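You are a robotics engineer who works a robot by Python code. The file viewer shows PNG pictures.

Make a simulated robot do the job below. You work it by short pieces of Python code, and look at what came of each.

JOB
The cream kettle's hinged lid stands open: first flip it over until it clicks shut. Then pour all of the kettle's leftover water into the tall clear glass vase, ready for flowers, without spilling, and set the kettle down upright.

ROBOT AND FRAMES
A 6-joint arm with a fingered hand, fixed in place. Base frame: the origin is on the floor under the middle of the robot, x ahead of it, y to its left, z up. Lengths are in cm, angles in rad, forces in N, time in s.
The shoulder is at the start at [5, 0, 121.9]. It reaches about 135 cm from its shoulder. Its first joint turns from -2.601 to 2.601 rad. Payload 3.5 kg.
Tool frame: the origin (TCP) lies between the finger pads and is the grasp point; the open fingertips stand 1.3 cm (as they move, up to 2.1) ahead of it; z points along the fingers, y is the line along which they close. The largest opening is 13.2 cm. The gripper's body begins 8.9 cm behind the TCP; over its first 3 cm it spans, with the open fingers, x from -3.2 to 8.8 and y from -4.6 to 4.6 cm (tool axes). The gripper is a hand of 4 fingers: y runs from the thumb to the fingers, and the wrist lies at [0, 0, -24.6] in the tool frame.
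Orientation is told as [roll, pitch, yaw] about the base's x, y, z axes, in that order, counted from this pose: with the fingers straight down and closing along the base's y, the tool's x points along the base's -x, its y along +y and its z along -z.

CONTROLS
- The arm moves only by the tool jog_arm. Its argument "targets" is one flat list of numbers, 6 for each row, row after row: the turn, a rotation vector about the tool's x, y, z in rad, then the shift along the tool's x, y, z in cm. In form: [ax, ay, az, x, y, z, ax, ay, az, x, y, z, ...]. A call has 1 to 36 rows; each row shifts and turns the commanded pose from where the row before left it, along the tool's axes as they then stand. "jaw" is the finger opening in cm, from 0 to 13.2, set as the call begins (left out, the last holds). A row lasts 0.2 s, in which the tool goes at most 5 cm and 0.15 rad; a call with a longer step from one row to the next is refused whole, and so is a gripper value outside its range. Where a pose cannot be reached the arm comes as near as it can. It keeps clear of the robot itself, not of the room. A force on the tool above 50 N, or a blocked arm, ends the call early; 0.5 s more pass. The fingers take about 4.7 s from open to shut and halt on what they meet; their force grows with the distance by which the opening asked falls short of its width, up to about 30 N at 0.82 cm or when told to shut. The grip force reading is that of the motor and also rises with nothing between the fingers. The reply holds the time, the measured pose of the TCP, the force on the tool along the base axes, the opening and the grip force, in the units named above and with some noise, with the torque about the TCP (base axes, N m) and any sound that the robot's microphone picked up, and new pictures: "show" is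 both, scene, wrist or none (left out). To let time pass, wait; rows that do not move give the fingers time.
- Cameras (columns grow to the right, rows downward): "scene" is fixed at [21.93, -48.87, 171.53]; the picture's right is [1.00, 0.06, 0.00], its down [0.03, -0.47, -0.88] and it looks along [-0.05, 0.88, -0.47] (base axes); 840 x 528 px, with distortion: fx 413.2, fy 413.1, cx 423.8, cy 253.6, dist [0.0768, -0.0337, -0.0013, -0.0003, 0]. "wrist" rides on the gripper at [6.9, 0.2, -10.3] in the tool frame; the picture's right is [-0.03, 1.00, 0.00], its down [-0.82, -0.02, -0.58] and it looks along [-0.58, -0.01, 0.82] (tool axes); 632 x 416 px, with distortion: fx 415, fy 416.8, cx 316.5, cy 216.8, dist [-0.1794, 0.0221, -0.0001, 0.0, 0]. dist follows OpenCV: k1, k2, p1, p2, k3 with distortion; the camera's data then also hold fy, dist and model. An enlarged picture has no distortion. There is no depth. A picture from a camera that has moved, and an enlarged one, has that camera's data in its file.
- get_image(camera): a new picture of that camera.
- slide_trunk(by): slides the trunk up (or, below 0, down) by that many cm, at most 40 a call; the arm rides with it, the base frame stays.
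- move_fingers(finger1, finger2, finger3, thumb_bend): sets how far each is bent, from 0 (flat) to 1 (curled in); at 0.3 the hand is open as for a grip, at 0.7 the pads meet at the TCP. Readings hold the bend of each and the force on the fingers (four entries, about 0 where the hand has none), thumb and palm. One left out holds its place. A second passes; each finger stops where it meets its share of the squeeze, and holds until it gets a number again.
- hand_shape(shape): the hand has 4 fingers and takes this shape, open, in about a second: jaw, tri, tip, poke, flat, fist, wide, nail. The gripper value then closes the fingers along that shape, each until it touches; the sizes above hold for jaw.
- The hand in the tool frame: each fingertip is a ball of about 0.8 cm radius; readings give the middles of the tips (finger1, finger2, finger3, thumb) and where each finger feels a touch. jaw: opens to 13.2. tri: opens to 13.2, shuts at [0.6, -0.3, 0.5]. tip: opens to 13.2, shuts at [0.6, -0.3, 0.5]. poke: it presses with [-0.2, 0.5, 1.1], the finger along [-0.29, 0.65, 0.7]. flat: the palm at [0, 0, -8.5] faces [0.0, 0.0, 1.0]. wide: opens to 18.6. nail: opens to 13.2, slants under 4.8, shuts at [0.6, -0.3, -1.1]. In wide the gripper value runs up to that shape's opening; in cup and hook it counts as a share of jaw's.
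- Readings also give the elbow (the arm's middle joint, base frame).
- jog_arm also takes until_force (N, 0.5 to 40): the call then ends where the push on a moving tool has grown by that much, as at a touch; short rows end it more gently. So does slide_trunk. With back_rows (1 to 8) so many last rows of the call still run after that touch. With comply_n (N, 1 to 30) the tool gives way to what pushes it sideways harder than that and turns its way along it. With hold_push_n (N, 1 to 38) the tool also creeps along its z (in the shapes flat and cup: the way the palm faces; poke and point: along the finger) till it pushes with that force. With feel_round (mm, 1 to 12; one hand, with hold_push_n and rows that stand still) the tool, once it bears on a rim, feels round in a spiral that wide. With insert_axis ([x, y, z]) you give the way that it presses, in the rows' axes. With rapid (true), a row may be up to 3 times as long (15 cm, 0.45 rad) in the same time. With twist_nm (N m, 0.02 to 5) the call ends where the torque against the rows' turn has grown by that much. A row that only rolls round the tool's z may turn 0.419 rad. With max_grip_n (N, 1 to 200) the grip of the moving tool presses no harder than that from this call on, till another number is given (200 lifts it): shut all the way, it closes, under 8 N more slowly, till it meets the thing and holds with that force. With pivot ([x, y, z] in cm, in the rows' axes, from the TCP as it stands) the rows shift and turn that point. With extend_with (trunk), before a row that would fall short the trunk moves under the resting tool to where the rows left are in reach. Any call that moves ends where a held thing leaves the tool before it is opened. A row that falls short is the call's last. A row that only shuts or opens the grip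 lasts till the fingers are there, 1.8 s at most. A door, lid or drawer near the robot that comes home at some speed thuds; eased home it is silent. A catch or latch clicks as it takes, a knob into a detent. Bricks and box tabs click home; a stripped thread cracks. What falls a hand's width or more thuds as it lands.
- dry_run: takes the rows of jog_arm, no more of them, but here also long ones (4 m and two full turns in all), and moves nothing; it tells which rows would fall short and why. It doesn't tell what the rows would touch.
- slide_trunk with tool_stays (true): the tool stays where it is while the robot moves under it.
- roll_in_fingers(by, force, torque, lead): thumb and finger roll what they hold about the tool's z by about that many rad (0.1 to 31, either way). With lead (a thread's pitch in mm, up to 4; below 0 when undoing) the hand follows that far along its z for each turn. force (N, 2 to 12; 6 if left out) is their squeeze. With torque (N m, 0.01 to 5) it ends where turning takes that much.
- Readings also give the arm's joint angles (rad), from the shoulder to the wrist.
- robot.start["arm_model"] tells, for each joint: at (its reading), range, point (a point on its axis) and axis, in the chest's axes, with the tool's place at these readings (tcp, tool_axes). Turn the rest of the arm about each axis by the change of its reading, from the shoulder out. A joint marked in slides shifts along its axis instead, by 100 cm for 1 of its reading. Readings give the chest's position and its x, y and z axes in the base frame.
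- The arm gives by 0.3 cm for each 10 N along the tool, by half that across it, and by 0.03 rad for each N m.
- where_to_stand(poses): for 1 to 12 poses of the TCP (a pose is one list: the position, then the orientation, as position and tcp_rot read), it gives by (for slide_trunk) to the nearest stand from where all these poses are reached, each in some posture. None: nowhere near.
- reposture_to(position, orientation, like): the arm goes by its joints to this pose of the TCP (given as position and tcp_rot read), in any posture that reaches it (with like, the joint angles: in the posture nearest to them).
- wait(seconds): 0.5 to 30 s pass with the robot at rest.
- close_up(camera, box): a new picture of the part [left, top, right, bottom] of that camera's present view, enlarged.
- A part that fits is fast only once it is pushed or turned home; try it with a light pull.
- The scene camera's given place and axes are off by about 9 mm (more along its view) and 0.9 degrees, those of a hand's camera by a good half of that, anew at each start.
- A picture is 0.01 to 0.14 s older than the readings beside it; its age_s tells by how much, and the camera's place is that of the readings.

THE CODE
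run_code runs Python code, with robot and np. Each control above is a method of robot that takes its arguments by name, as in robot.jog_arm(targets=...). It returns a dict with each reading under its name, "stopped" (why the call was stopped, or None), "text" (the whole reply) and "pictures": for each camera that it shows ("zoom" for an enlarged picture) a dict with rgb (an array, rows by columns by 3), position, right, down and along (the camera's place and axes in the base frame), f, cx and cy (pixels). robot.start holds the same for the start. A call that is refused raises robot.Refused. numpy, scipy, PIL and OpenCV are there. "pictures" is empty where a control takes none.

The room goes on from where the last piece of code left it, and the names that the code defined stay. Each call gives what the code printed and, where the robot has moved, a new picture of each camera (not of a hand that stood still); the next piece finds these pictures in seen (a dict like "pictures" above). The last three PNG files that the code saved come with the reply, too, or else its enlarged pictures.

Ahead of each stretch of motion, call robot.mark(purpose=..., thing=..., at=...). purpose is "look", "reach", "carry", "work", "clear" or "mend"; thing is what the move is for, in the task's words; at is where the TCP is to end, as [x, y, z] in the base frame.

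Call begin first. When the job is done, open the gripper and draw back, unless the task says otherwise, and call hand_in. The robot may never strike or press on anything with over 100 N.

Request:
begin()

```text
The code runs in /workdir/runs/start0.
time: 0.0
position: [95.19, 15.18, 97.2]
tcp_rot: [-0.001, 0.002, 0.0]
force: [-0.2, -0.6, 0.3]
torque: [-0.01, 0.01, -0.01]
grip_width: 13.18
gripper_force: 0.0
shape: jaw
bend: [0.3, 0.3, 0.3, 0.3]
finger forces: [0.1, 0.1, 0.0, 0.1, 0.1, 0.1]
fingertips: [[1.74, 7.37, 0.5], [-1.81, 7.41, 0.51], [-1.83, -7.41, 0.54], [1.79, -7.44, 0.48]]
joint angles: [-0.168, 0.0, 0.178, 0.257, 0.0, -1.571, -1.403]
elbow: [85.25, 13.43, 121.91]
trunk travel left (down, up): [-88.4, 8.6]
chest position: [-0.04, -0.0, 121.87]
chest axes: [[1.0, 0.0, 0.0], [0.0, 1.0, 0.0], [0.0, 0.0, 1.0]]
at 0 s; pictures: scene, wrist
```

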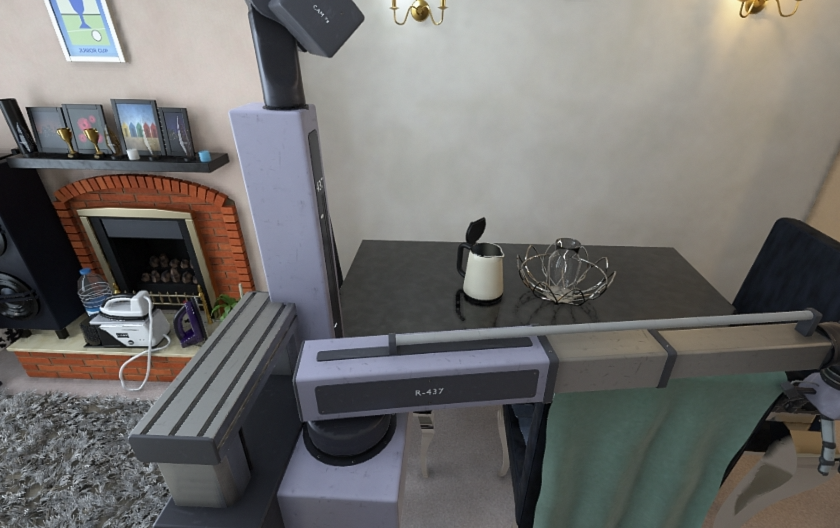

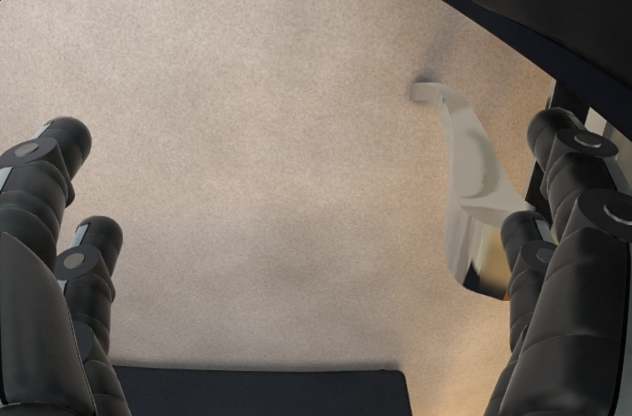

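```python
print(robot.start.keys())
print(robot.start['arm_model'])
for k,v in robot.start['pictures'].items():
    print(k,{a:b for a,b in v.items() if a!='rgb'})
r=robot.close_up(camera='scene',box=[430,190,650,328])
r=robot.close_up(camera='scene',box=[440,205,530,315])
r=robot.close_up(camera='scene',box=[320,180,840,500])
```

```text
dict_keys(['stopped', 'text', 'time', 'position', 'tcp_rot', 'force', 'torque', 'grip_width', 'gripper_force', 'shape', 'bend', 'finger forces', 'fingertips', 'joint angles', 'elbow', 'trunk travel left (down, up)', 'chest position', 'chest axes', 'pictures', 'arm_model'])
{'at': [-0.16703, 0.0, 0.1782, 0.25709, 0.0, -1.5708, -1.40377], 'range': [[-2.56563, 2.56563], [0.0, 0.0], [0.0, 0.31416], [0.0, 0.31416], [-2.86234, 2.86234], [-2.00713, 2.00713], [-3.00197, 3.00197]], 'point': [[5.0, 0.0, -11.0], [5.0, 0.0, 0.0], [58.07, 8.95, 0.0], [85.39, 13.55, 0.0], [85.39, 13.55, 0.0], [95.25, 15.21, 0.0], [95.25, 15.21, -6.5]], 'axis': [[0.0, 0.0, -1.0], [0.0, 0.0, 0.0], [0.9861, 0.1662, 0.0], [0.9861, 0.1662, 0.0], [0.9861, 0.1662, 0.0], [0.1662, -0.9861, 0.0], [0.0, -0.0001, -1.0]], 'slides': [False, False, True, True, False, False, False], 'tcp': [95.25, 15.21, -24.63], 'tool_axes': [[-1.0, 0.0, 0.0], [0.0, 1.0, -0.0001], [0.0, -0.0001, -1.0]]}
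scene {'position': array([ 21.93, -48.87, 171.53]), 'right': array([0.9982, 0.0601, 0.    ]), 'down': array([ 0.0285, -0.4741, -0.88  ]), 'along': array([-0.0529,  0.8784, -0.4749]), 'f': 413.2, 'cx': 423.8, 'cy': 253.6, 'fy': 413.1, 'dist': array([ 0.0768, -0.0337, -0.0013, -0.0003,  0.    ]), 'model': 'radial', 'age_s': 0.118}
wrist {'position': array([ 88.37,  15.46, 107.5 ]), 'right': array([ 2.640e-02,  9.997e-01, -7.000e-04]), 'down': array([ 0.8167, -0.0213,  0.5767]), 'along': array([ 0.5765, -0.0158, -0.8169]), 'f': 415.0, 'cx': 316.5, 'cy': 216.8, 'fy': 416.8, 'dist': array([-1.794e-01,  2.210e-02, -1.000e-04,  0.000e+00,  0.000e+00]), 'model': 'radial', 'age_s': 0.136}
at 0 s; pictures: 002_zoom.png, 003_zoom.png, 004_zoom.png
```

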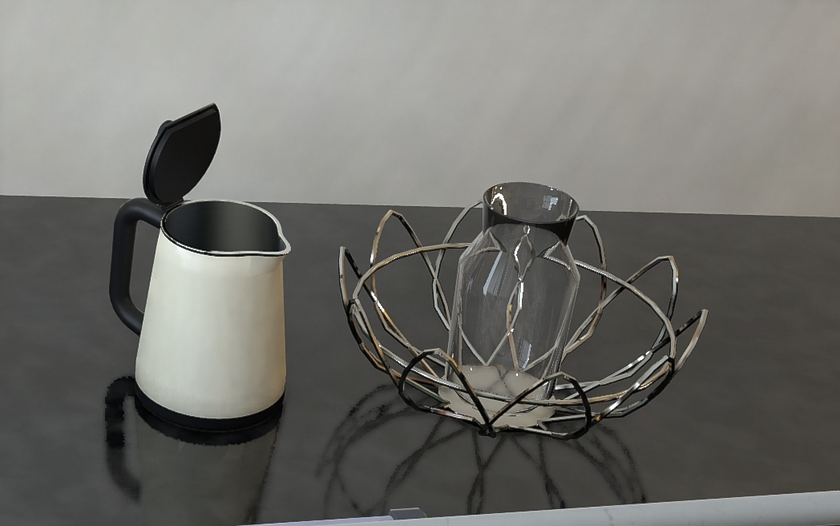

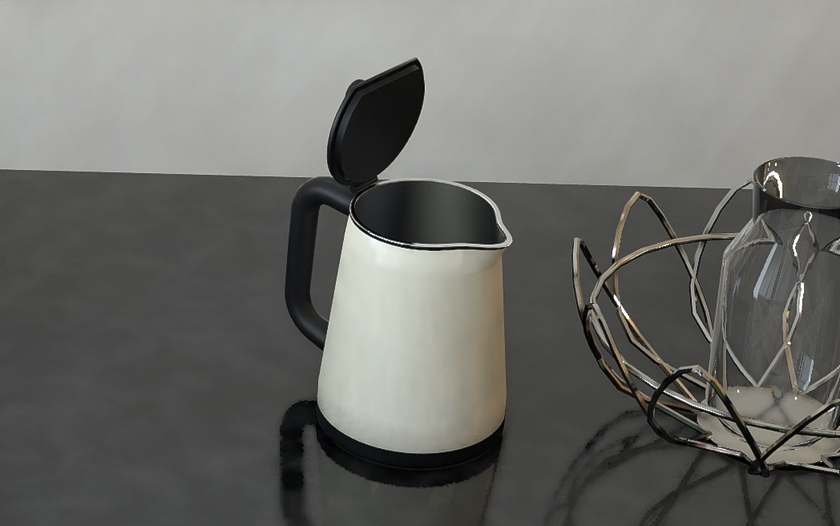

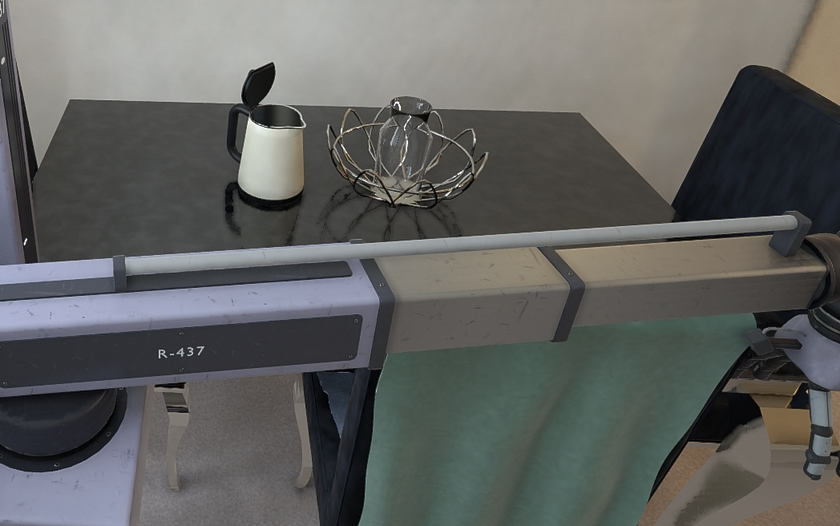

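```python
import cv2
from PIL import Image, ImageDraw
from scipy.spatial.transform import Rotation as Rot
def ray(cam,u,v):
    fx=cam['f'];fy=cam.get('fy',fx)
    K=np.array([[fx,0,cam['cx']],[0,fy,cam['cy']],[0,0,1]])
    d=np.array(cam.get('dist',np.zeros(5)),float)
    p=cv2.undistortPointsIter(np.array([[[u,v]]],float),K,d,None,None,(3,50,1e-9))[0,0]
    r=p[0]*np.array(cam['right'])+p[1]*np.array(cam['down'])+np.array(cam['along'])
    return np.array(cam['position'],float),r/np.linalg.norm(r)
def onz(cam,u,v,z):
    o,d=ray(cam,u,v);return o+d*(z-o[2])/d[2]
def proj(cam,P):
    P=np.atleast_2d(np.array(P,float))-cam['position']
    X=np.stack([P@cam['right'],P@cam['down'],P@cam['along']],1)
    fx=cam['f'];fy=cam.get('fy',fx)
    K=np.array([[fx,0,cam['cx']],[0,fy,cam['cy']],[0,0,1]])
    d=np.array(cam.get('dist',np.zeros(5)),float)
    return cv2.projectPoints(X,np.zeros(3),np.zeros(3),K,d)[0][:,0]
S0=robot.start['pictures']['scene'];W0=robot.start['pictures']['wrist']
for z in (70,75,80):
    print(z,[onz(S0,*p,z).round(1) for p in [(483,297),(563,293),(363,240),(673,248),(735,305),(340,300)]])
for z in (90,100,105):
    print(z,[onz(S0,*p,z).round(1) for p in [(552,395),(785,372),(778,218),(840,238)]])
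Z={}
for n,b in dict(k=[440,205,530,315],v=[510,225,625,315],c=[480,300,840,528],h=[720,300,840,500]).items():
    Z[n]=robot.close_up(camera='scene',box=b)['pictures']['zoom']
    print(n,{a:b for a,b in Z[n].items() if a!='rgb'})
```

```text
70 [array([ 38.5, 101. ,  70. ]), array([ 73.5, 106.4,  70. ]), array([-23.7, 152.6,  70. ]), array([139.2, 152.6,  70. ]), array([140.6, 102.1,  70. ]), array([-22.6,  95.1,  70. ])]
75 [array([37.7, 93.6, 75. ]), array([70.9, 98.7, 75. ]), array([-21.4, 142.7,  75. ]), array([133.5, 142.7,  75. ]), array([134.7,  94.6,  75. ]), array([-20.4,  88. ,  75. ])]
80 [array([36.9, 86.2, 80. ]), array([68.4, 91.1, 80. ]), array([-19.2, 132.8,  80. ]), array([127.7, 132.7,  80. ]), array([128.9,  87.2,  80. ]), array([-18.2,  80.9,  80. ])]
90 [array([49.6, 28.9, 90. ]), array([112.2,  41.6,  90. ]), array([178., 147.,  90.]), array([189.3, 126.1,  90. ])]
100 [array([ 46.2,  19.3, 100. ]), array([101.1,  30.5, 100. ]), array([158.8, 123. , 100. ]), array([168.7, 104.7, 100. ])]
105 [array([ 44.5,  14.6, 105. ]), array([ 95.6,  25. , 105. ]), array([149.3, 111. , 105. ]), array([158.5,  93.9, 105. ])]
k {'position': array([ 21.93, -48.87, 171.53]), 'right': array([0.9982, 0.0601, 0.    ]), 'down': array([ 0.0285, -0.4741, -0.88  ]), 'along': array([-0.0529,  0.8784, -0.4749]), 'f': 1977.2, 'cx': 128.2, 'cy': 232.3, 'age_s': 0.118}
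v {'position': array([ 21.93, -48.87, 171.53]), 'right': array([0.9982, 0.0601, 0.    ]), 'down': array([ 0.0285, -0.4741, -0.88  ]), 'along': array([-0.0529,  0.8784, -0.4749]), 'f': 2423.3, 'cx': -412.7, 'cy': 167.0, 'age_s': 0.118}
c {'position': array([ 21.93, -48.87, 171.53]), 'right': array([0.9982, 0.0601, 0.    ]), 'down': array([ 0.0285, -0.4741, -0.88  ]), 'along': array([-0.0529,  0.8784, -0.4749]), 'f': 974.8, 'cx': -117.0, 'cy': -106.3, 'age_s': 0.118}
h {'position': array([ 21.93, -48.87, 171.53]), 'right': array([0.9982, 0.0601, 0.    ]), 'down': array([ 0.0285, -0.4741, -0.88  ]), 'along': array([-0.0529,  0.8784, -0.4749]), 'f': 1127.2, 'cx': -330.6, 'cy': -123.0, 'age_s': 0.118}
at 0 s; pictures: 006_zoom.png, 007_zoom.png, 008_zoom.png
```

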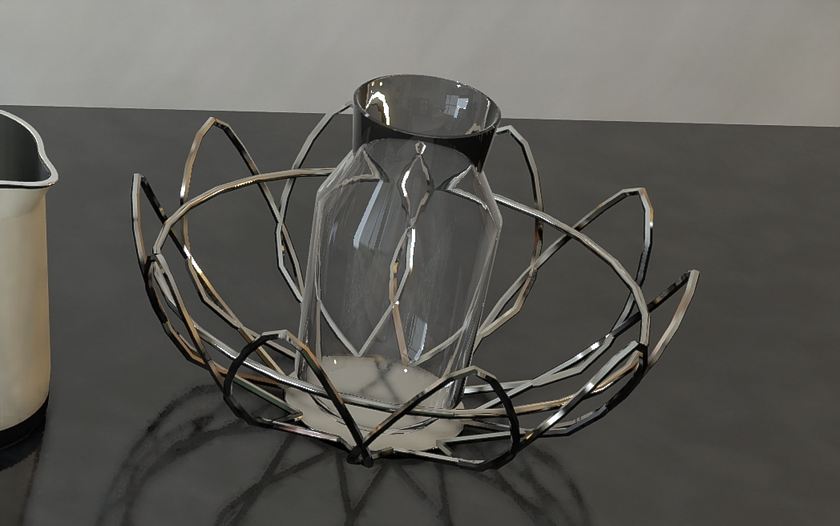

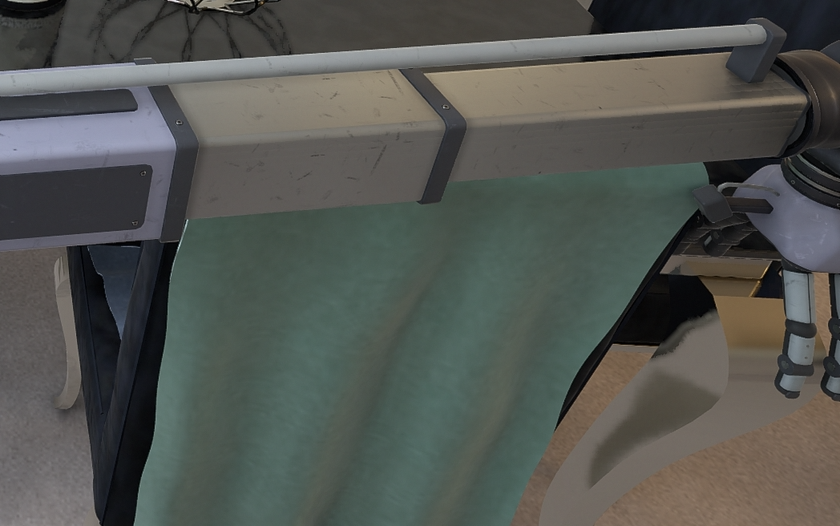

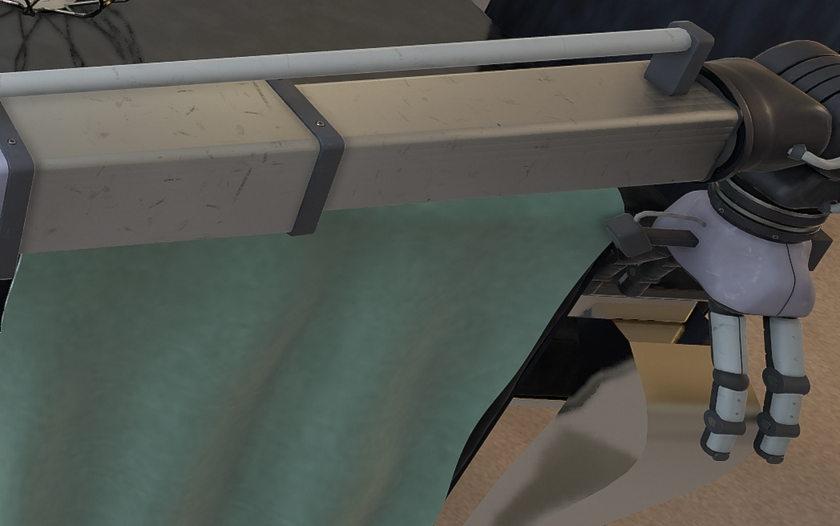

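```python
WT=dict(position=np.array([6.9,0.2,-10.3]),right=None,f=415,fy=416.8,cx=316.5,cy=216.8,dist=W0['dist'])
R0=np.diag([-1.,1,-1])
def Rof(rpy): return Rot.from_euler('xyz',rpy).as_matrix()@R0
def rpyof(R): return Rot.from_matrix(R@R0.T).as_euler('xyz')
Rs=Rof(robot.start['tcp_rot'])
for k in ('right','down','along'): WT[k]=Rs.T@W0[k]
def onx(u,v,x):
    o,d=ray(WT,u,v);return (o+d*(x-o[0])/d[0]).round(2)
print(proj(WT,robot.start['fingertips']))
for u,v,x in [(28,149,2.75),(590,141,2.75),(622,214,2.85),(74,261,-0.85),(546,255,-0.85),(75,345,-0.75)]: print(onx(u,v,x))
Image.fromarray(W0['rgb']).resize((1264,832),Image.LANCZOS).point(lambda x:255*(x/255)**0.6).save('w0.png')
for t in ([0,0,0,0,0,-8],[0,0,0,0,0,30],[0,0,0,0,0,3]):
    print(robot.dry_run(targets=t)['text'])
```

```text
[[557.00908832 144.1733669 ]
 [529.48875156 236.7608555 ]
 [108.49056472 245.58201781]
 [ 72.90184766 154.87043963]]
[ 2.75 -7.78 -0.96]
[ 2.75  7.07 -1.38]
[ 2.85  5.76 -4.71]
[-0.85 -7.44 -1.42]
[-0.85  6.78 -1.56]
[-0.75 -5.84 -4.62]
would fall short: row 1 (row 1: the arm can't take that pose from this posture; short by 8.0 cm and 0.0 rad; no clear posture reaches the last pose from here; with extend_with the robot looks for a place from which the rows are in reach)
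fingertips at the last pose, as now bent (base frame): [[93.5, 22.6, 104.8], [97.1, 22.6, 104.8], [97.1, 7.8, 104.8], [93.5, 7.8, 104.8]]
would fall short: row 1 (row 1: the arm can't take that pose from this posture; short by 30.0 cm and 0.0 rad; the last pose is in reach with the trunk moved by -30.0 cm; with extend_with the robot looks for a place from which the rows are in reach)
fingertips at the last pose, as now bent (base frame): [[93.5, 22.6, 66.8], [97.1, 22.6, 66.8], [97.1, 7.8, 66.8], [93.5, 7.8, 66.8]]
would fall short: row 1 (row 1: the arm can't take that pose from this posture; short by 3.0 cm and 0.0 rad; no clear posture reaches the last pose from here; with extend_with the robot looks for a place from which the rows are in reach)
fingertips at the last pose, as now bent (base frame): [[93.5, 22.6, 93.8], [97.1, 22.6, 93.8], [97.1, 7.8, 93.8], [93.5, 7.8, 93.8]]
at 0 s; pictures: scene, wrist, w0.png
```

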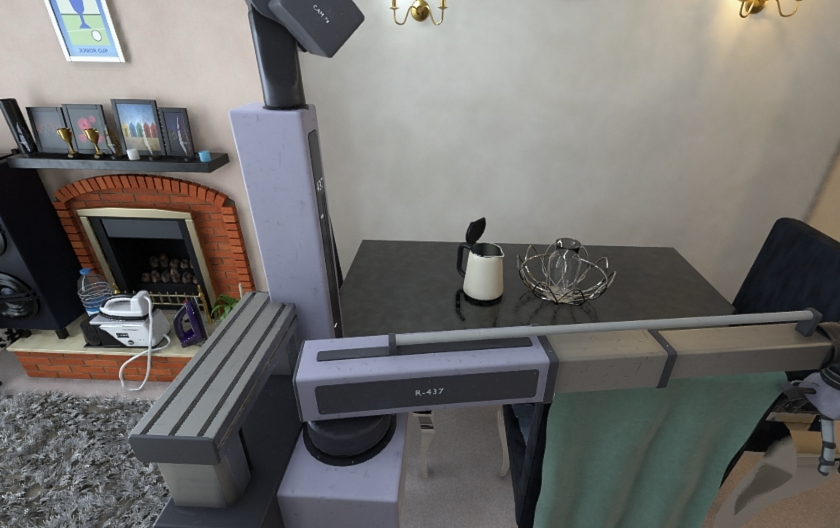

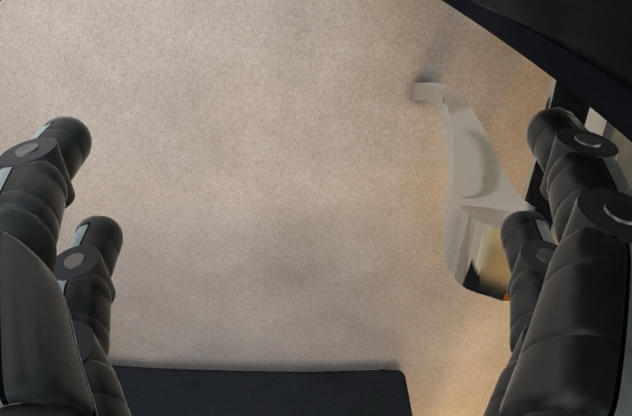

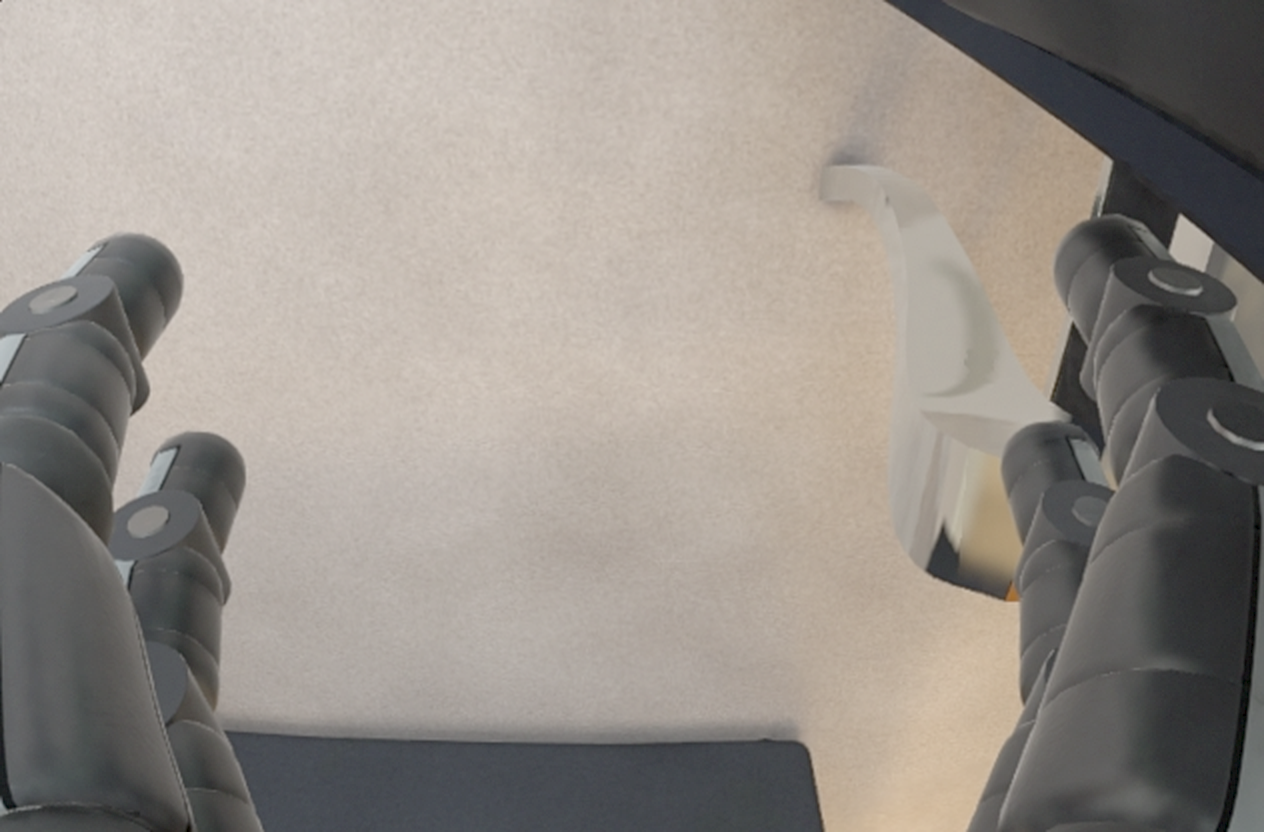

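```python
AM=robot.start['arm_model']
LT=24.63
def Rx(a): return Rot.from_rotvec([a,0,0]).as_matrix()
def Ry(a): return Rot.from_rotvec([0,a,0]).as_matrix()
def Rz(a): return Rot.from_rotvec([0,0,a]).as_matrix()
RT0=(Rz(0.16703)@Ry(1.5708)@Rx(-1.40377)).T@R0
def fk(yaw,r,zc,q4,q5,q6):
    R=Rz(yaw)@Rx(q4)@Ry(-q5)@Rx(q6)@RT0
    w=np.array([5+r*np.cos(yaw),r*np.sin(yaw),zc])
    return w+LT*R[:,2],R
def ik(p,R,sg=1):
    w=np.array(p)-LT*R[:,2]
    yaw=np.arctan2(w[1],w[0]-5);r=np.hypot(w[1],w[0]-5)
    M=Rz(-yaw)@R@RT0.T
    d=M[:,0]
    q5=sg*np.arccos(np.clip(d[0],-1,1));q4=np.arctan2(-d[1]*sg,d[2]*sg)
    N=(Rx(q4)@Ry(-q5)).T@M
    return np.array([yaw,r,w[2],q4,q5,np.arctan2(N[2,1],N[1,1])])
def Rtool(yaw,down,roll=0):
    # camera on top; degrees
    B=np.array([[0,0,1.],[0,-1,0],[1,0,0]])
    return Rz(np.radians(yaw))@Ry(np.radians(down))@B@Rz(np.radians(roll))
def rows_of(p0,Ra,poses):
    out=[]
    for p,R in poses:
        out.append(np.r_[Rot.from_matrix(Ra.T@R).as_rotvec(),Ra.T@(p-p0)])
        p0,Ra=p,R
    return np.array(out)
def ss(t,a=0,b=1):
    x=np.clip((t-a)/(b-a),0,1);return x*x*(3-2*x)
def resample(f,n=None,vl=4.5,va=0.135):
    T=np.linspace(0,1,601);P=[f(t) for t in T]
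    d=[max(np.linalg.norm(P[i+1][0]-P[i][0])/vl,Rot.from_matrix(P[i][1].T@P[i+1][1]).magnitude()/va)+1e-9 for i in range(600)]
    s=np.r_[0,np.cumsum(d)]
    if n is None: n=int(np.ceil(s[-1]))+2
    w=np.ones(n)
    if n>=5: w[[0,-1]]=0.35;w[[1,-2]]=0.7
    u=np.cumsum(w)/w.sum()*s[-1]
    tt=np.interp(u,s,T)
    return [f(t) for t in tt],tt
np.set_printoptions(precision=3,suppress=True,linewidth=160)
qa=np.array([0.16703,91.52,121.87,0,-1.5708,-1.40377])
print(fk(*qa))
Rl=Rtool(55,9);wl=np.array([5+55*np.cos(np.radians(76)),55*np.sin(np.radians(76)),121.87])
qb=ik(wl+LT*Rl[:,2],Rl);print(qb,fk(*qb)[0])
def wcam(p,R):
    c=dict(WT);c['position']=p+R@WT['position']
    for k in ('right','down','along'): c[k]=R@WT[k]
    return c
print(proj(wcam(*fk(*qb)),[[37.7,93.6,75],[37.7,93.6,94],[35,96,107],[71,99,75],[71,99,97]]))
def f1(t):
    q=qa.copy()
    q[0]+=(qb[0]-qa[0])*ss(t,0.15,1)
    q[1]+=(qb[1]-qa[1])*ss(t,0,0.7)
    q[3]+=(qb[3]-qa[3])*ss(t,0.12,0.62)
    q[4]+=(qb[4]-qa[4])*(1-(1-t)**2.0)
    q[5]+=(qb[5]-qa[5])*ss(t,0.0,1)
    return fk(*q)
poses,tt=resample(f1)
rows=rows_of(*fk(*qa),poses);print(len(rows))
corn=np.array([[x,y,z] for x in(-3.5,3.5) for y in(-8.2,8.2) for z in (1.3,-5)]+[[8.8,0,-9],[8.8,0,-13]])
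for (p,R),t in zip(poses,tt):
    C=p+corn@R.T;print(round(t,2),p,'low',C[:,2].min().round(1),'ymax',C[:,1].max().round(1))
print(robot.dry_run(targets=rows.ravel().tolist())['text'])
print(robot.dry_run(targets=rows.ravel().tolist()+[0,0,1.9,0,0,0])['text'])
```

```text
(array([95.246, 15.216, 97.24 ]), array([[-1.,  0.,  0.],
       [-0.,  1., -0.],
       [ 0.,  0., -1.]]))
[  1.326  55.    121.87    1.987   0.397  -0.387] [ 32.259  73.294 118.017]
[[272.067 338.043]
 [253.04  247.375]
 [192.485 142.684]
 [416.911 215.785]
 [437.264 105.355]]
34
0.01 [96.354 15.402 97.267] low 95.7 ymax 23.6
0.04 [98.371 15.742 97.484] low 95.5 ymax 24.0
0.07 [100.753  16.144  98.161] low 95.6 ymax 24.5
0.11 [102.499  16.438  99.253] low 96.1 ymax 24.9
0.15 [103.492  16.959 100.688] low 96.8 ymax 25.5
0.18 [103.592  18.594 102.223] low 97.4 ymax 27.3
0.21 [103.062  21.072 103.794] low 98.0 ymax 29.9
0.23 [102.141  23.84  105.414] low 98.8 ymax 32.7
0.25 [100.95   26.651 107.083] low 99.7 ymax 35.4
0.28 [ 99.555  29.387 108.788] low 100.8 ymax 37.8
0.3 [ 98.     31.983 110.503] low 102.1 ymax 40.0
0.32 [ 96.316  34.407 112.201] low 103.5 ymax 41.8
0.33 [ 94.528  36.644 113.849] low 105.0 ymax 43.3
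0.35 [ 92.652  38.696 115.417] low 106.7 ymax 44.5
0.37 [ 90.703  40.571 116.876] low 108.4 ymax 45.5
0.39 [ 88.685  42.289 118.199] low 109.7 ymax 46.2
0.41 [ 86.601  43.873 119.361] low 110.6 ymax 48.0
0.43 [ 84.445  45.356 120.343] low 111.4 ymax 50.4
0.44 [ 82.201  46.771 121.128] low 112.2 ymax 52.6
0.46 [ 79.843  48.159 121.703] low 112.9 ymax 54.7
0.49 [ 77.33   49.569 122.058] low 113.5 ymax 56.6
0.51 [ 74.593  51.057 122.183] low 114.1 ymax 58.4
0.53 [ 71.51   52.706 122.069] low 114.6 ymax 60.3
0.56 [ 67.847  54.655 121.695] low 114.9 ymax 62.3
0.59 [ 63.932  56.745 121.158] low 115.0 ymax 64.3
0.63 [ 60.03   58.864 120.635] low 114.9 ymax 66.3
0.66 [ 56.171  61.069 120.164] low 114.7 ymax 68.4
0.7 [ 52.41   63.444 119.724] low 114.6 ymax 70.6
0.73 [ 48.669  65.857 119.32 ] low 114.5 ymax 72.9
0.77 [ 44.789  68.045 118.95 ] low 114.4 ymax 74.9
0.82 [ 40.786  70.003 118.612] low 114.3 ymax 76.6
0.87 [ 36.675  71.73  118.304] low 114.3 ymax 78.2
0.93 [ 33.741  72.8   118.107] low 114.3 ymax 79.1
1.0 [ 32.259  73.294 118.017] low 114.4 ymax 79.5
every row is in reach
fingertips at the last pose, as now bent (base frame): [[38.8, 69.6, 119.7], [38.4, 69.1, 116.2], [26.3, 77.6, 116.2], [26.6, 78.1, 119.7]]
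every row is in reach
fingertips at the last pose, as now bent (base frame): [[31.3, 73.0, 110.4], [28.6, 75.1, 111.6], [33.8, 74.2, 125.4], [36.5, 72.1, 124.3]]
at 0 s; pictures: scene, wrist
```

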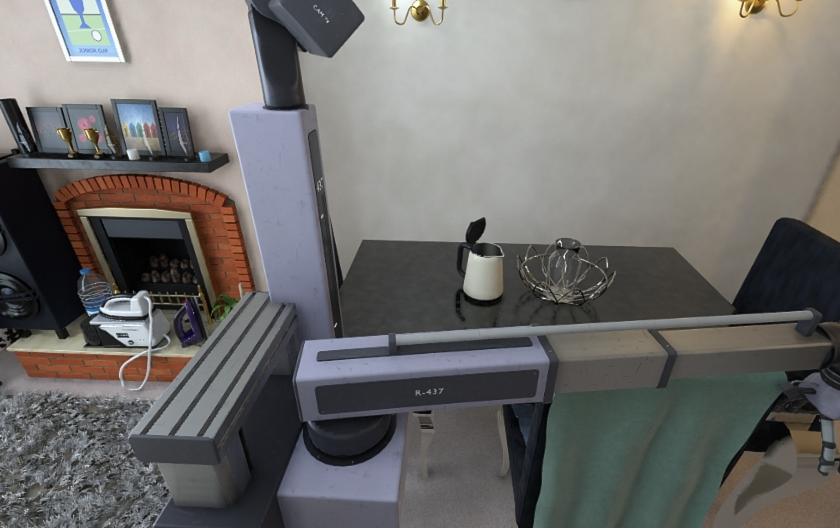

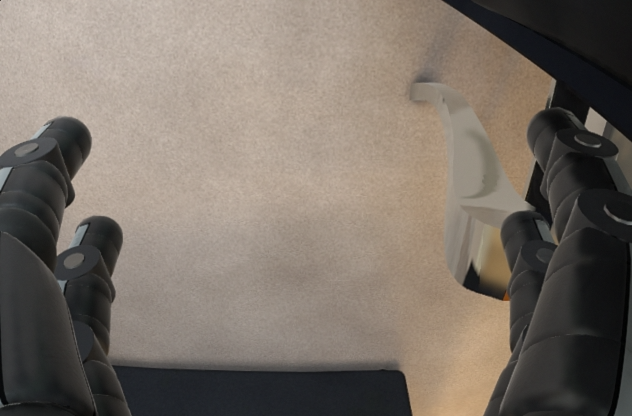

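```python
from scipy.interpolate import PchipInterpolator as PC
def f1(t):
    q=qa.copy()
    q[0]+=(qb[0]-qa[0])*ss(t,0.27,1)
    q[1]=PC([0,0.15,0.3,0.6,1],[qa[1],79,70,59,55])(t)
    q[3]+=(qb[3]-qa[3])*ss(t,0.18,0.72)
    q[4]=PC([0,0.15,0.3,0.45,0.65,1],[qa[4],-1.0,-0.5,-0.24,0,qb[4]])(t)
    q[5]=qa[5]+(qb[5]+qb[3]-qa[5])*PC([0,0.15,0.3,0.6,1],[0,0.03,0.15,0.6,1])(t)-q[3]
    return fk(*q)
poses,tt=resample(f1,va=0.145)
rows=rows_of(*fk(*qa),poses);print(len(rows),np.linalg.norm(rows[:,:3],axis=1).max(),np.linalg.norm(rows[:,3:],axis=1).max())
for (p,R),t in zip(poses,tt):
    C=p+corn@R.T;print(round(t,2),p,'low',C[:,2].min().round(1),'ymax',C[:,1].max().round(1),ik(p,R,1 if t>0.65 else -1))
print(robot.dry_run(targets=rows.ravel().tolist())['text'])
```

```text
32 0.14264763444123454 4.427020530208058
0.01 [95.303 15.225 97.271] low 95.7 ymax 23.4 [  0.167  90.349 121.87   -0.     -1.521  -1.403]
0.04 [95.437 15.248 97.515] low 95.5 ymax 23.5 [  0.167  88.044 121.87   -0.     -1.421  -1.396]
0.07 [95.649 15.284 98.275] low 95.6 ymax 23.6 [  0.167  84.864 121.87    0.     -1.28   -1.377]
0.11 [95.852 15.318 99.489] low 96.1 ymax 23.8 [  0.167  81.851 121.87   -0.     -1.14   -1.349]
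0.15 [ 96.021  15.346 101.121] low 97.1 ymax 24.0 [  0.167  79.035 121.87   -0.     -1.002  -1.314]
0.19 [ 96.17   15.384 103.056] low 98.3 ymax 24.2 [  0.167  76.563 121.87    0.001  -0.869  -1.262]
0.22 [ 96.126  15.881 105.174] low 99.6 ymax 24.8 [  0.167  74.397 121.87    0.031  -0.745  -1.217]
0.25 [ 95.794  16.757 107.388] low 101.0 ymax 25.7 [  0.167  72.445 121.87    0.098  -0.632  -1.194]
0.29 [ 95.134  17.908 109.62 ] low 102.4 ymax 26.9 [  0.169  70.642 121.87    0.202  -0.532  -1.196]
0.32 [ 93.922  20.209 111.739] low 103.9 ymax 29.0 [  0.184  68.959 121.87    0.341  -0.452  -1.221]
0.35 [ 92.334  23.142 113.627] low 105.2 ymax 31.5 [  0.21   67.452 121.87    0.49   -0.389  -1.243]
0.38 [ 90.501  26.332 115.329] low 106.5 ymax 34.2 [  0.244  66.092 121.87    0.641  -0.338  -1.261]
0.41 [ 88.472  29.625 116.872] low 107.9 ymax 36.8 [  0.284  64.85  121.87    0.793  -0.293  -1.277]
0.44 [ 86.27   32.949 118.259] low 109.3 ymax 39.2 [  0.328  63.705 121.87    0.944  -0.253  -1.29 ]
0.47 [ 83.889  36.292 119.472] low 110.7 ymax 41.6 [  0.378  62.645 121.87    1.095  -0.214  -1.301]
0.5 [ 81.296  39.694 120.472] low 112.0 ymax 44.0 [  0.432  61.665 121.87    1.245  -0.178  -1.311]
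0.52 [ 78.549  43.082 121.224] low 112.8 ymax 47.0 [  0.489  60.794 121.87    1.388  -0.145  -1.32 ]
0.55 [ 75.686  46.42  121.731] low 113.0 ymax 51.2 [  0.548  60.048 121.87    1.521  -0.113  -1.327]
0.58 [ 72.724  49.698 122.014] low 113.1 ymax 55.0 [  0.609  59.433 121.87    1.641  -0.083  -1.333]
0.6 [ 69.677  52.908 122.102] low 113.1 ymax 58.7 [  0.67   58.956 121.87    1.746  -0.054  -1.338]
0.63 [ 66.499  55.989 122.029] low 113.1 ymax 62.0 [  0.731  58.543 121.87    1.835  -0.025  -1.334]
0.65 [ 63.162  58.891 121.828] low 113.1 ymax 65.1 [  0.793  58.141 121.87    1.906   0.005  -1.313]
0.68 [ 59.675  61.603 121.539] low 113.0 ymax 67.9 [  0.855  57.748 121.87    1.957   0.036  -1.272]
0.71 [ 56.044  64.114 121.21 ] low 112.9 ymax 70.4 [  0.917  57.363 121.87    1.984   0.067  -1.208]
0.74 [ 52.275  66.413 120.885] low 112.9 ymax 72.7 [  0.98   56.981 121.87    1.987   0.099  -1.119]
0.76 [ 48.378  68.486 120.547] low 112.9 ymax 74.7 [  1.043  56.601 121.87    1.987   0.133  -1.023]
0.8 [ 44.365  70.318 120.182] low 113.0 ymax 76.5 [  1.108  56.222 121.87    1.987   0.17   -0.921]
0.83 [ 40.244  71.883 119.77 ] low 113.2 ymax 77.9 [  1.174  55.841 121.87    1.987   0.213  -0.81 ]
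0.88 [ 36.033  73.128 119.261] low 113.6 ymax 79.1 [  1.244  55.451 121.87    1.987   0.265  -0.679]
0.94 [ 32.813  73.707 118.66 ] low 114.0 ymax 79.7 [  1.302  55.13  121.87    1.987   0.328  -0.532]
0.98 [ 32.056  73.555 118.228] low 114.2 ymax 79.7 [  1.324  55.015 121.87    1.987   0.374  -0.433]
1.0 [ 32.259  73.294 118.017] low 114.4 ymax 79.5 [  1.326  55.    121.87    1.987   0.397  -0.387]
every row is in reach
fingertips at the last pose, as now bent (base frame): [[38.8, 69.7, 119.7], [38.5, 69.2, 116.2], [26.3, 77.7, 116.2], [26.7, 78.2, 119.7]]
at 0 s; pictures: scene, wrist
```

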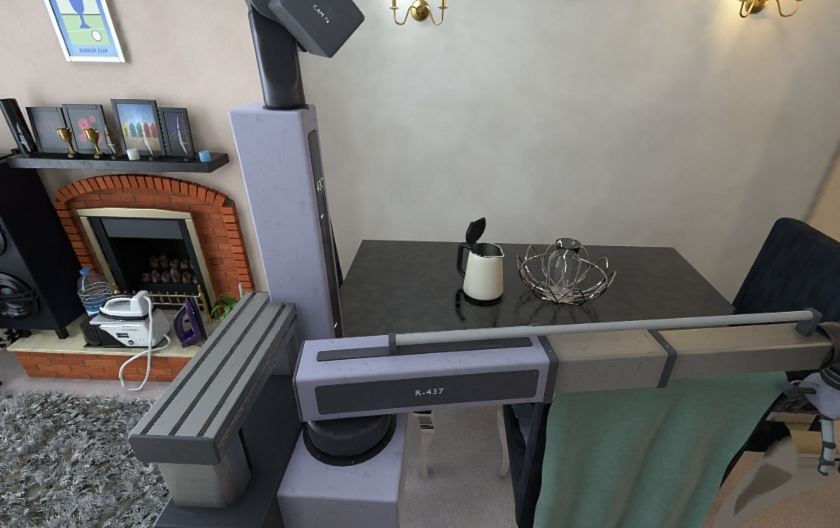

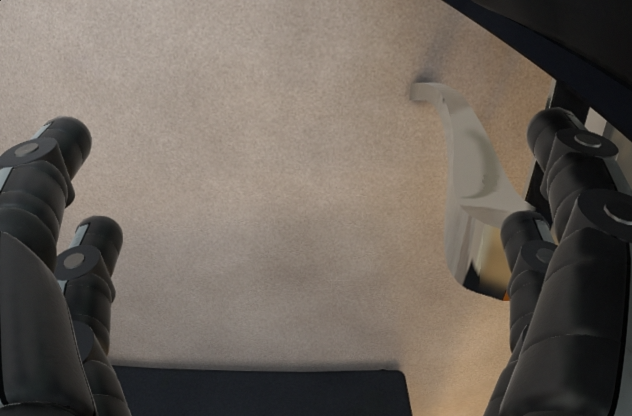

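```python
o,d1=ray(W0,490,0);_,d2=ray(W0,631,87);n=np.cross(d1,d2)
for uv in [(707,168),(697,212),(630,305),(556,425)]:
    o2,d=ray(Z['c'],*uv);print(o2+d*((o-o2)@n)/(d@n))
def f1(t):
    q=qa.copy()
    q[0]+=(qb[0]-qa[0])*ss(t,0.29,1)
    q[1]=PC([0,0.15,0.3,0.6,1],[qa[1],77,68,59,55])(t)
    q[3]+=(qb[3]-qa[3])*ss(t,0.22,0.72)
    q[4]=PC([0,0.15,0.3,0.45,0.67,1],[qa[4],-0.9,-0.34,-0.18,0,qb[4]])(t)
    q[5]=qa[5]+(qb[5]+qb[3]-qa[5])*PC([0,0.15,0.3,0.6,1],[0,0.02,0.1,0.56,1])(t)-q[3]
    return fk(*q)
poses,tt=resample(f1,va=0.145)
rows=rows_of(*fk(*qa),poses);print(len(rows),np.linalg.norm(rows[:,:3],axis=1).max(),np.linalg.norm(rows[:,3:],axis=1).max())
for (p,R),t in zip(poses[:20],tt):
    C=p+corn@R.T;print(round(t,2),p,'low',C[:,2].min().round(1),'ymax',C[:,1].max().round(1))
print(robot.dry_run(targets=rows.ravel().tolist())['text'])
```

```text
[ 89.893  18.829 110.064]
[ 88.833  16.664 106.973]
[88.538 17.771 93.686]
[87.463 17.639 75.558]
34 0.14114306000005888 4.3800972355286785
0.01 [95.291 15.223 97.27 ] low 95.7 ymax 23.4
0.03 [95.398 15.241 97.51 ] low 95.5 ymax 23.5
0.06 [95.574 15.271 98.261] low 95.6 ymax 23.6
0.09 [95.752 15.301 99.476] low 96.2 ymax 23.7
0.13 [ 95.915  15.328 101.126] low 97.3 ymax 23.8
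0.16 [ 96.074  15.355 103.173] low 98.7 ymax 24.0
0.19 [ 96.267  15.388 105.544] low 100.5 ymax 24.1
0.22 [ 96.291  15.392 108.152] low 102.6 ymax 24.2
0.25 [ 95.921  15.625 110.893] low 104.7 ymax 24.6
0.29 [ 94.938  16.188 113.475] low 106.6 ymax 25.2
0.34 [ 93.271  18.187 115.18 ] low 107.6 ymax 27.1
0.37 [ 91.561  21.048 116.361] low 108.2 ymax 29.7
0.4 [ 89.808  24.203 117.361] low 108.8 ymax 32.4
0.43 [ 87.98  27.48 118.29] low 109.4 ymax 35.1
0.45 [ 86.052  30.802 119.182] low 110.2 ymax 37.6
0.48 [ 83.974  34.183 119.988] low 111.0 ymax 40.2
0.5 [ 81.692  37.66  120.68 ] low 111.9 ymax 42.7
0.53 [ 79.195  41.204 121.244] low 112.9 ymax 45.2
0.55 [ 76.56   44.679 121.658] low 113.2 ymax 48.8
0.58 [ 73.796  48.066 121.931] low 113.2 ymax 52.8
every row is in reach
fingertips at the last pose, as now bent (base frame): [[38.8, 69.7, 119.7], [38.4, 69.2, 116.2], [26.3, 77.7, 116.2], [26.6, 78.2, 119.7]]
at 0 s; pictures: scene, wrist
```

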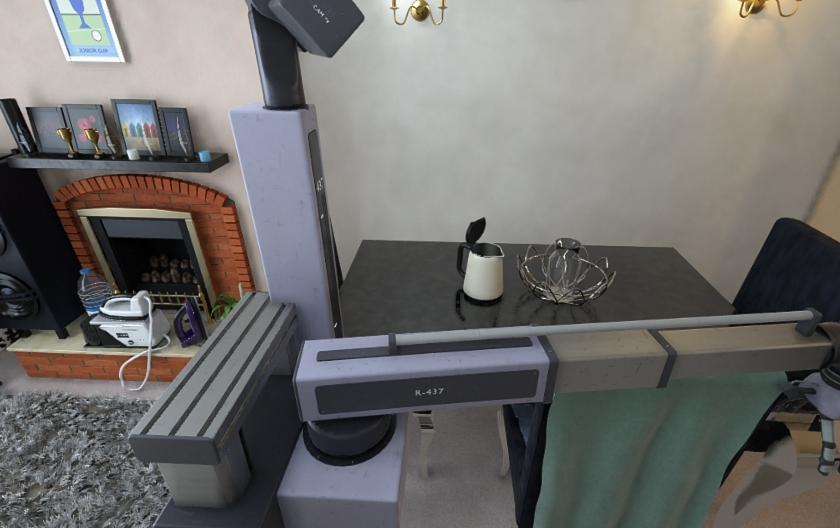

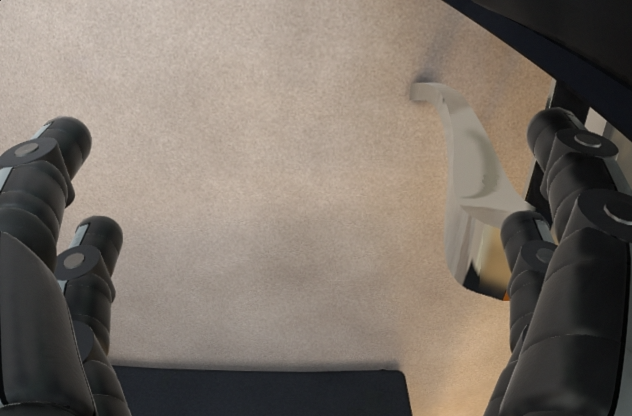

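```python
def show(cam,name,g=0.6,pts=None,sc=1,lines=None):
    im=Image.fromarray(cam['rgb']).point(lambda x:255*(x/255)**g)
    if sc!=1: im=im.resize((int(im.width*sc),int(im.height*sc)),Image.LANCZOS)
    d=ImageDraw.Draw(im)
    if pts is not None:
        for u,v in (proj(cam,pts)+0.5)*sc-0.5: d.ellipse([u-1.5,v-1.5,u+1.5,v+1.5],fill=(255,0,0))
    im.save(name)
Z['c2']=robot.close_up(camera='scene',box=[400,370,650,528])['pictures']['zoom'];show(Z['c2'],'a.png',0.5)
Z['c3']=robot.close_up(camera='scene',box=[660,200,840,528])['pictures']['zoom'];show(Z['c3'],'b.png',0.5)
print(onz(S0,505,476,0),onz(S0,425,478,0),onz(W0,420,92,0))
```

```text
[50.155 67.814  0.   ] [15.622 64.655  0.   ] [124.21   42.187   0.   ]
at 0 s; pictures: a.png, b.png
```

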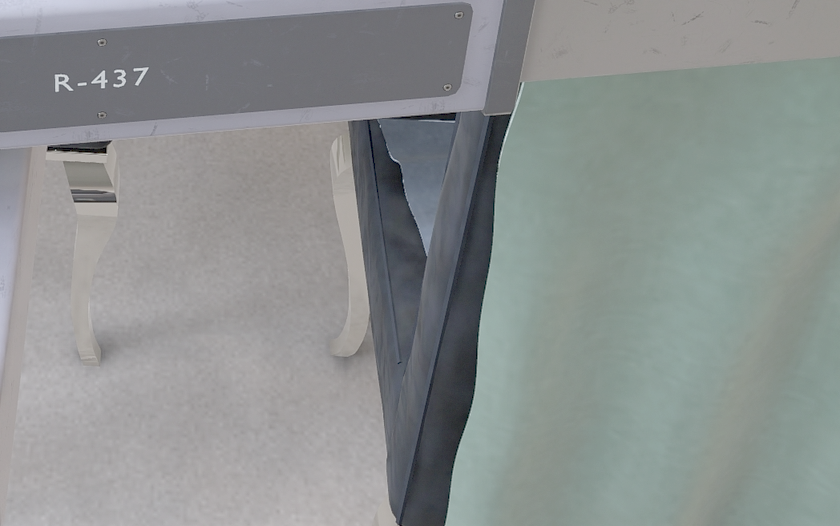

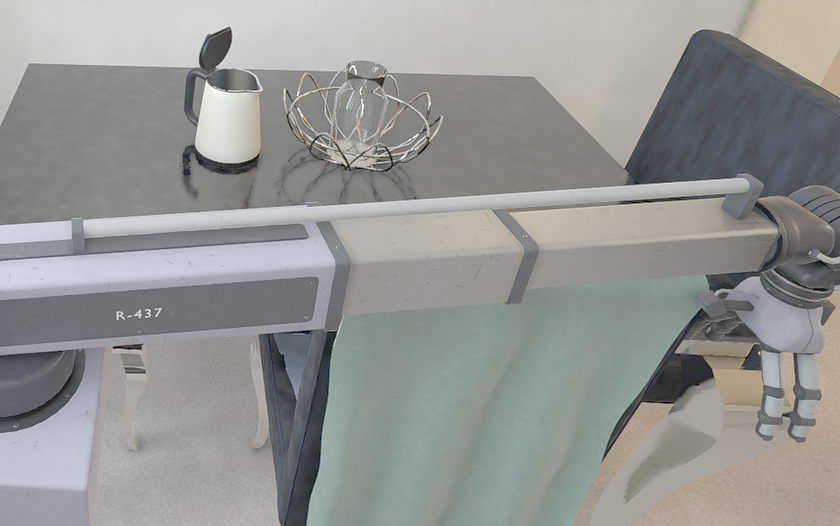

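```python
c=Z['c2']
a=onz(c,368,122,48);b=onz(c,400,363,48);print(a,b,np.degrees(np.arctan2(*(a-b)[1::-1])))
print(onz(c,338,355,0))
for x0 in (47,49,51):
    L=[]
    for uv in [(400,363),(398,522),(497,116),(522,82)]:
        o,d=ray(c,*uv);L.append(o+d*(x0-o[0])/d[0])
    print(x0,np.array(L).round(1).tolist())
    n=np.cross(L[2]-L[1],[1,0,0])
    for cam,uv in [(Z['c'],(707,168)),(Z['c'],(697,212)),(Z['c'],(556,425))]:
        o,d=ray(cam,*uv);print('   ',o+d*((L[2]-o)@n)/(d@n))
```

```text
[46.723 62.949 48.   ] [46.375 34.741 48.   ] 89.29302079304117
[48.017 67.855  0.   ]
47 [[47.0, 36.9, 44.8], [47.0, 29.0, 32.9], [47.0, 23.8, 92.4], [47.0, 20.4, 99.4]]
    [ 93.67   22.592 106.648]
    [ 95.415  23.111 100.622]
    [96.053 26.357 62.978]
49 [[49.0, 43.7, 34.7], [49.0, 35.2, 21.8], [49.0, 29.6, 86.1], [49.0, 25.9, 93.7]]
    [ 99.394  28.292 101.472]
    [101.277  28.853  94.965]
    [101.966  32.358  54.318]
51 [[51.0, 50.6, 24.6], [51.0, 41.4, 10.8], [51.0, 35.4, 79.8], [51.0, 31.4, 87.9]]
    [105.117  33.993  96.296]
    [107.14   34.596  89.308]
    [107.88   38.359  45.658]
at 0 s; pictures: none, as the robot has not moved
```

```python
def q1(t):
    q=qa.copy()
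    q[0]+=(qb[0]-qa[0]+0.02)*ss(t,0.24,1)-0.02*ss(t,0,0.15)
    q[1]=PC([0,0.15,0.3,0.6,1],[qa[1],74,66,59,55])(t)
    q[3]+=(qb[3]-qa[3])*ss(t,0.22,1.0)
    q[4]=PC([0,0.15,0.3,0.45,0.7,1],[qa[4],-0.8,-0.15,0.12,0.25,qb[4]])(t)
    q[5]+=(qb[5]-qa[5])*ss(t,0.2,1.0)
    return q
f1=lambda t:fk(*q1(t))
poses,tt=resample(f1,n=36,va=0.145,vl=4.8)
rows=rows_of(*fk(*qa),poses);print(len(rows),np.linalg.norm(rows[:,:3],axis=1).max(),np.linalg.norm(rows[:,3:],axis=1).max())
for (p,R),t in zip(poses,tt):
    C=p+corn@R.T;print(round(t,2),p,'low',C[:,2].min().round(1),'ymax',C[:,1].max().round(1),q1(t))
print(robot.dry_run(targets=rows.ravel().tolist())['text'])
```

```text
36 0.13370083430924562 4.170649590070221
0.01 [95.153 15.183 97.267] low 95.7 ymax 23.4 [  0.167  90.271 121.87    0.     -1.524  -1.404]
0.03 [95.009 15.032 97.482] low 95.5 ymax 23.3 [  0.165  87.809 121.87    0.     -1.43   -1.404]
0.05 [94.886 14.666 98.159] low 95.6 ymax 23.0 [  0.162  84.409 121.87    0.     -1.297  -1.404]
0.08 [94.846 14.202 99.258] low 96.2 ymax 22.5 [  0.157  81.198 121.87    0.     -1.163  -1.404]
0.1 [ 94.885  13.746 100.76 ] low 97.2 ymax 22.1 [  0.152  78.241 121.87    0.     -1.03   -1.404]
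0.13 [ 95.014  13.421 102.639] low 98.6 ymax 21.9 [  0.148  75.62  121.87    0.     -0.896  -1.404]
0.16 [ 95.257  13.367 104.862] low 100.5 ymax 21.9 [  0.147  73.427 121.87    0.     -0.762  -1.404]
0.19 [ 95.525  13.407 107.389] low 102.7 ymax 22.0 [  0.147  71.59  121.87    0.     -0.629  -1.404]
0.21 [ 95.644  13.424 110.173] low 105.3 ymax 22.0 [  0.147  69.957 121.87    0.     -0.495  -1.403]
0.24 [ 95.49   13.439 113.154] low 108.1 ymax 22.1 [  0.147  68.447 121.87    0.004  -0.362  -1.396]
0.27 [ 94.885  14.052 116.17 ] low 109.9 ymax 22.8 [  0.153  67.015 121.87    0.026  -0.234  -1.38 ]
0.31 [ 93.681  15.932 118.814] low 111.6 ymax 24.9 [  0.175  65.662 121.87    0.073  -0.125  -1.351]
0.35 [ 92.151  18.677 120.863] low 113.1 ymax 27.7 [  0.21   64.521 121.87    0.139  -0.041  -1.314]
0.38 [ 90.483  21.725 122.429] low 114.5 ymax 30.6 [  0.25   63.577 121.87    0.213   0.023  -1.275]
0.41 [ 88.725  24.894 123.563] low 115.6 ymax 33.6 [  0.295  62.779 121.87    0.291   0.072  -1.233]
0.44 [ 86.898  28.113 124.309] low 115.7 ymax 36.4 [  0.342  62.093 121.87    0.372   0.107  -1.191]
0.46 [ 85.006  31.356 124.731] low 115.7 ymax 39.1 [  0.39   61.496 121.87    0.455   0.13   -1.148]
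0.49 [ 83.042  34.558 124.984] low 115.6 ymax 41.7 [  0.439  60.97  121.87    0.537   0.148  -1.106]
0.51 [ 80.997  37.704 125.117] low 115.6 ymax 44.0 [  0.488  60.5   121.87    0.62    0.163  -1.064]
0.53 [ 78.859  40.789 125.151] low 115.7 ymax 46.3 [  0.538  60.076 121.87    0.703   0.175  -1.022]
0.56 [ 76.619  43.808 125.1  ] low 115.8 ymax 48.4 [  0.587  59.69  121.87    0.786   0.187  -0.98 ]
0.58 [ 74.27   46.757 124.978] low 116.0 ymax 50.5 [  0.638  59.337 121.87    0.869   0.197  -0.939]
0.6 [ 71.806  49.628 124.792] low 115.8 ymax 54.2 [  0.688  59.012 121.87    0.952   0.206  -0.897]
0.62 [ 69.215  52.41  124.551] low 115.3 ymax 57.8 [  0.739  58.701 121.87    1.036   0.215  -0.855]
0.64 [ 66.489  55.084 124.259] low 114.9 ymax 61.0 [  0.79   58.392 121.87    1.119   0.224  -0.814]
0.67 [ 63.628  57.64  123.919] low 114.6 ymax 64.1 [  0.842  58.084 121.87    1.203   0.234  -0.772]
0.69 [ 60.636  60.067 123.532] low 114.4 ymax 66.9 [  0.894  57.775 121.87    1.288   0.244  -0.73 ]
0.71 [ 57.516  62.354 123.095] low 114.3 ymax 69.4 [  0.946  57.465 121.87    1.373   0.256  -0.688]
0.74 [ 54.262  64.503 122.602] low 114.3 ymax 71.7 [  0.999  57.153 121.87    1.458   0.268  -0.646]
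0.76 [ 50.872  66.506 122.05 ] low 114.4 ymax 73.7 [  1.052  56.839 121.87    1.544   0.281  -0.604]
0.79 [ 47.347  68.351 121.44 ] low 114.4 ymax 75.4 [  1.105  56.521 121.87    1.631   0.295  -0.561]
0.82 [ 43.688  70.022 120.769] low 114.4 ymax 76.9 [  1.159  56.196 121.87    1.718   0.31   -0.518]
0.85 [ 39.901  71.494 120.028] low 114.5 ymax 78.1 [  1.214  55.861 121.87    1.806   0.327  -0.475]
0.9 [ 36.003  72.723 119.194] low 114.6 ymax 79.1 [  1.269  55.503 121.87    1.895   0.348  -0.432]
0.94 [ 33.262  73.351 118.502] low 114.6 ymax 79.5 [  1.308  55.214 121.87    1.958   0.371  -0.401]
1.0 [ 32.259  73.294 118.017] low 114.4 ymax 79.5 [  1.326  55.    121.87    1.987   0.397  -0.387]
every row is in reach
fingertips at the last pose, as now bent (base frame): [[38.8, 69.7, 119.8], [38.5, 69.2, 116.2], [26.4, 77.7, 116.2], [26.7, 78.2, 119.8]]
at 0 s; pictures: scene, wrist
```

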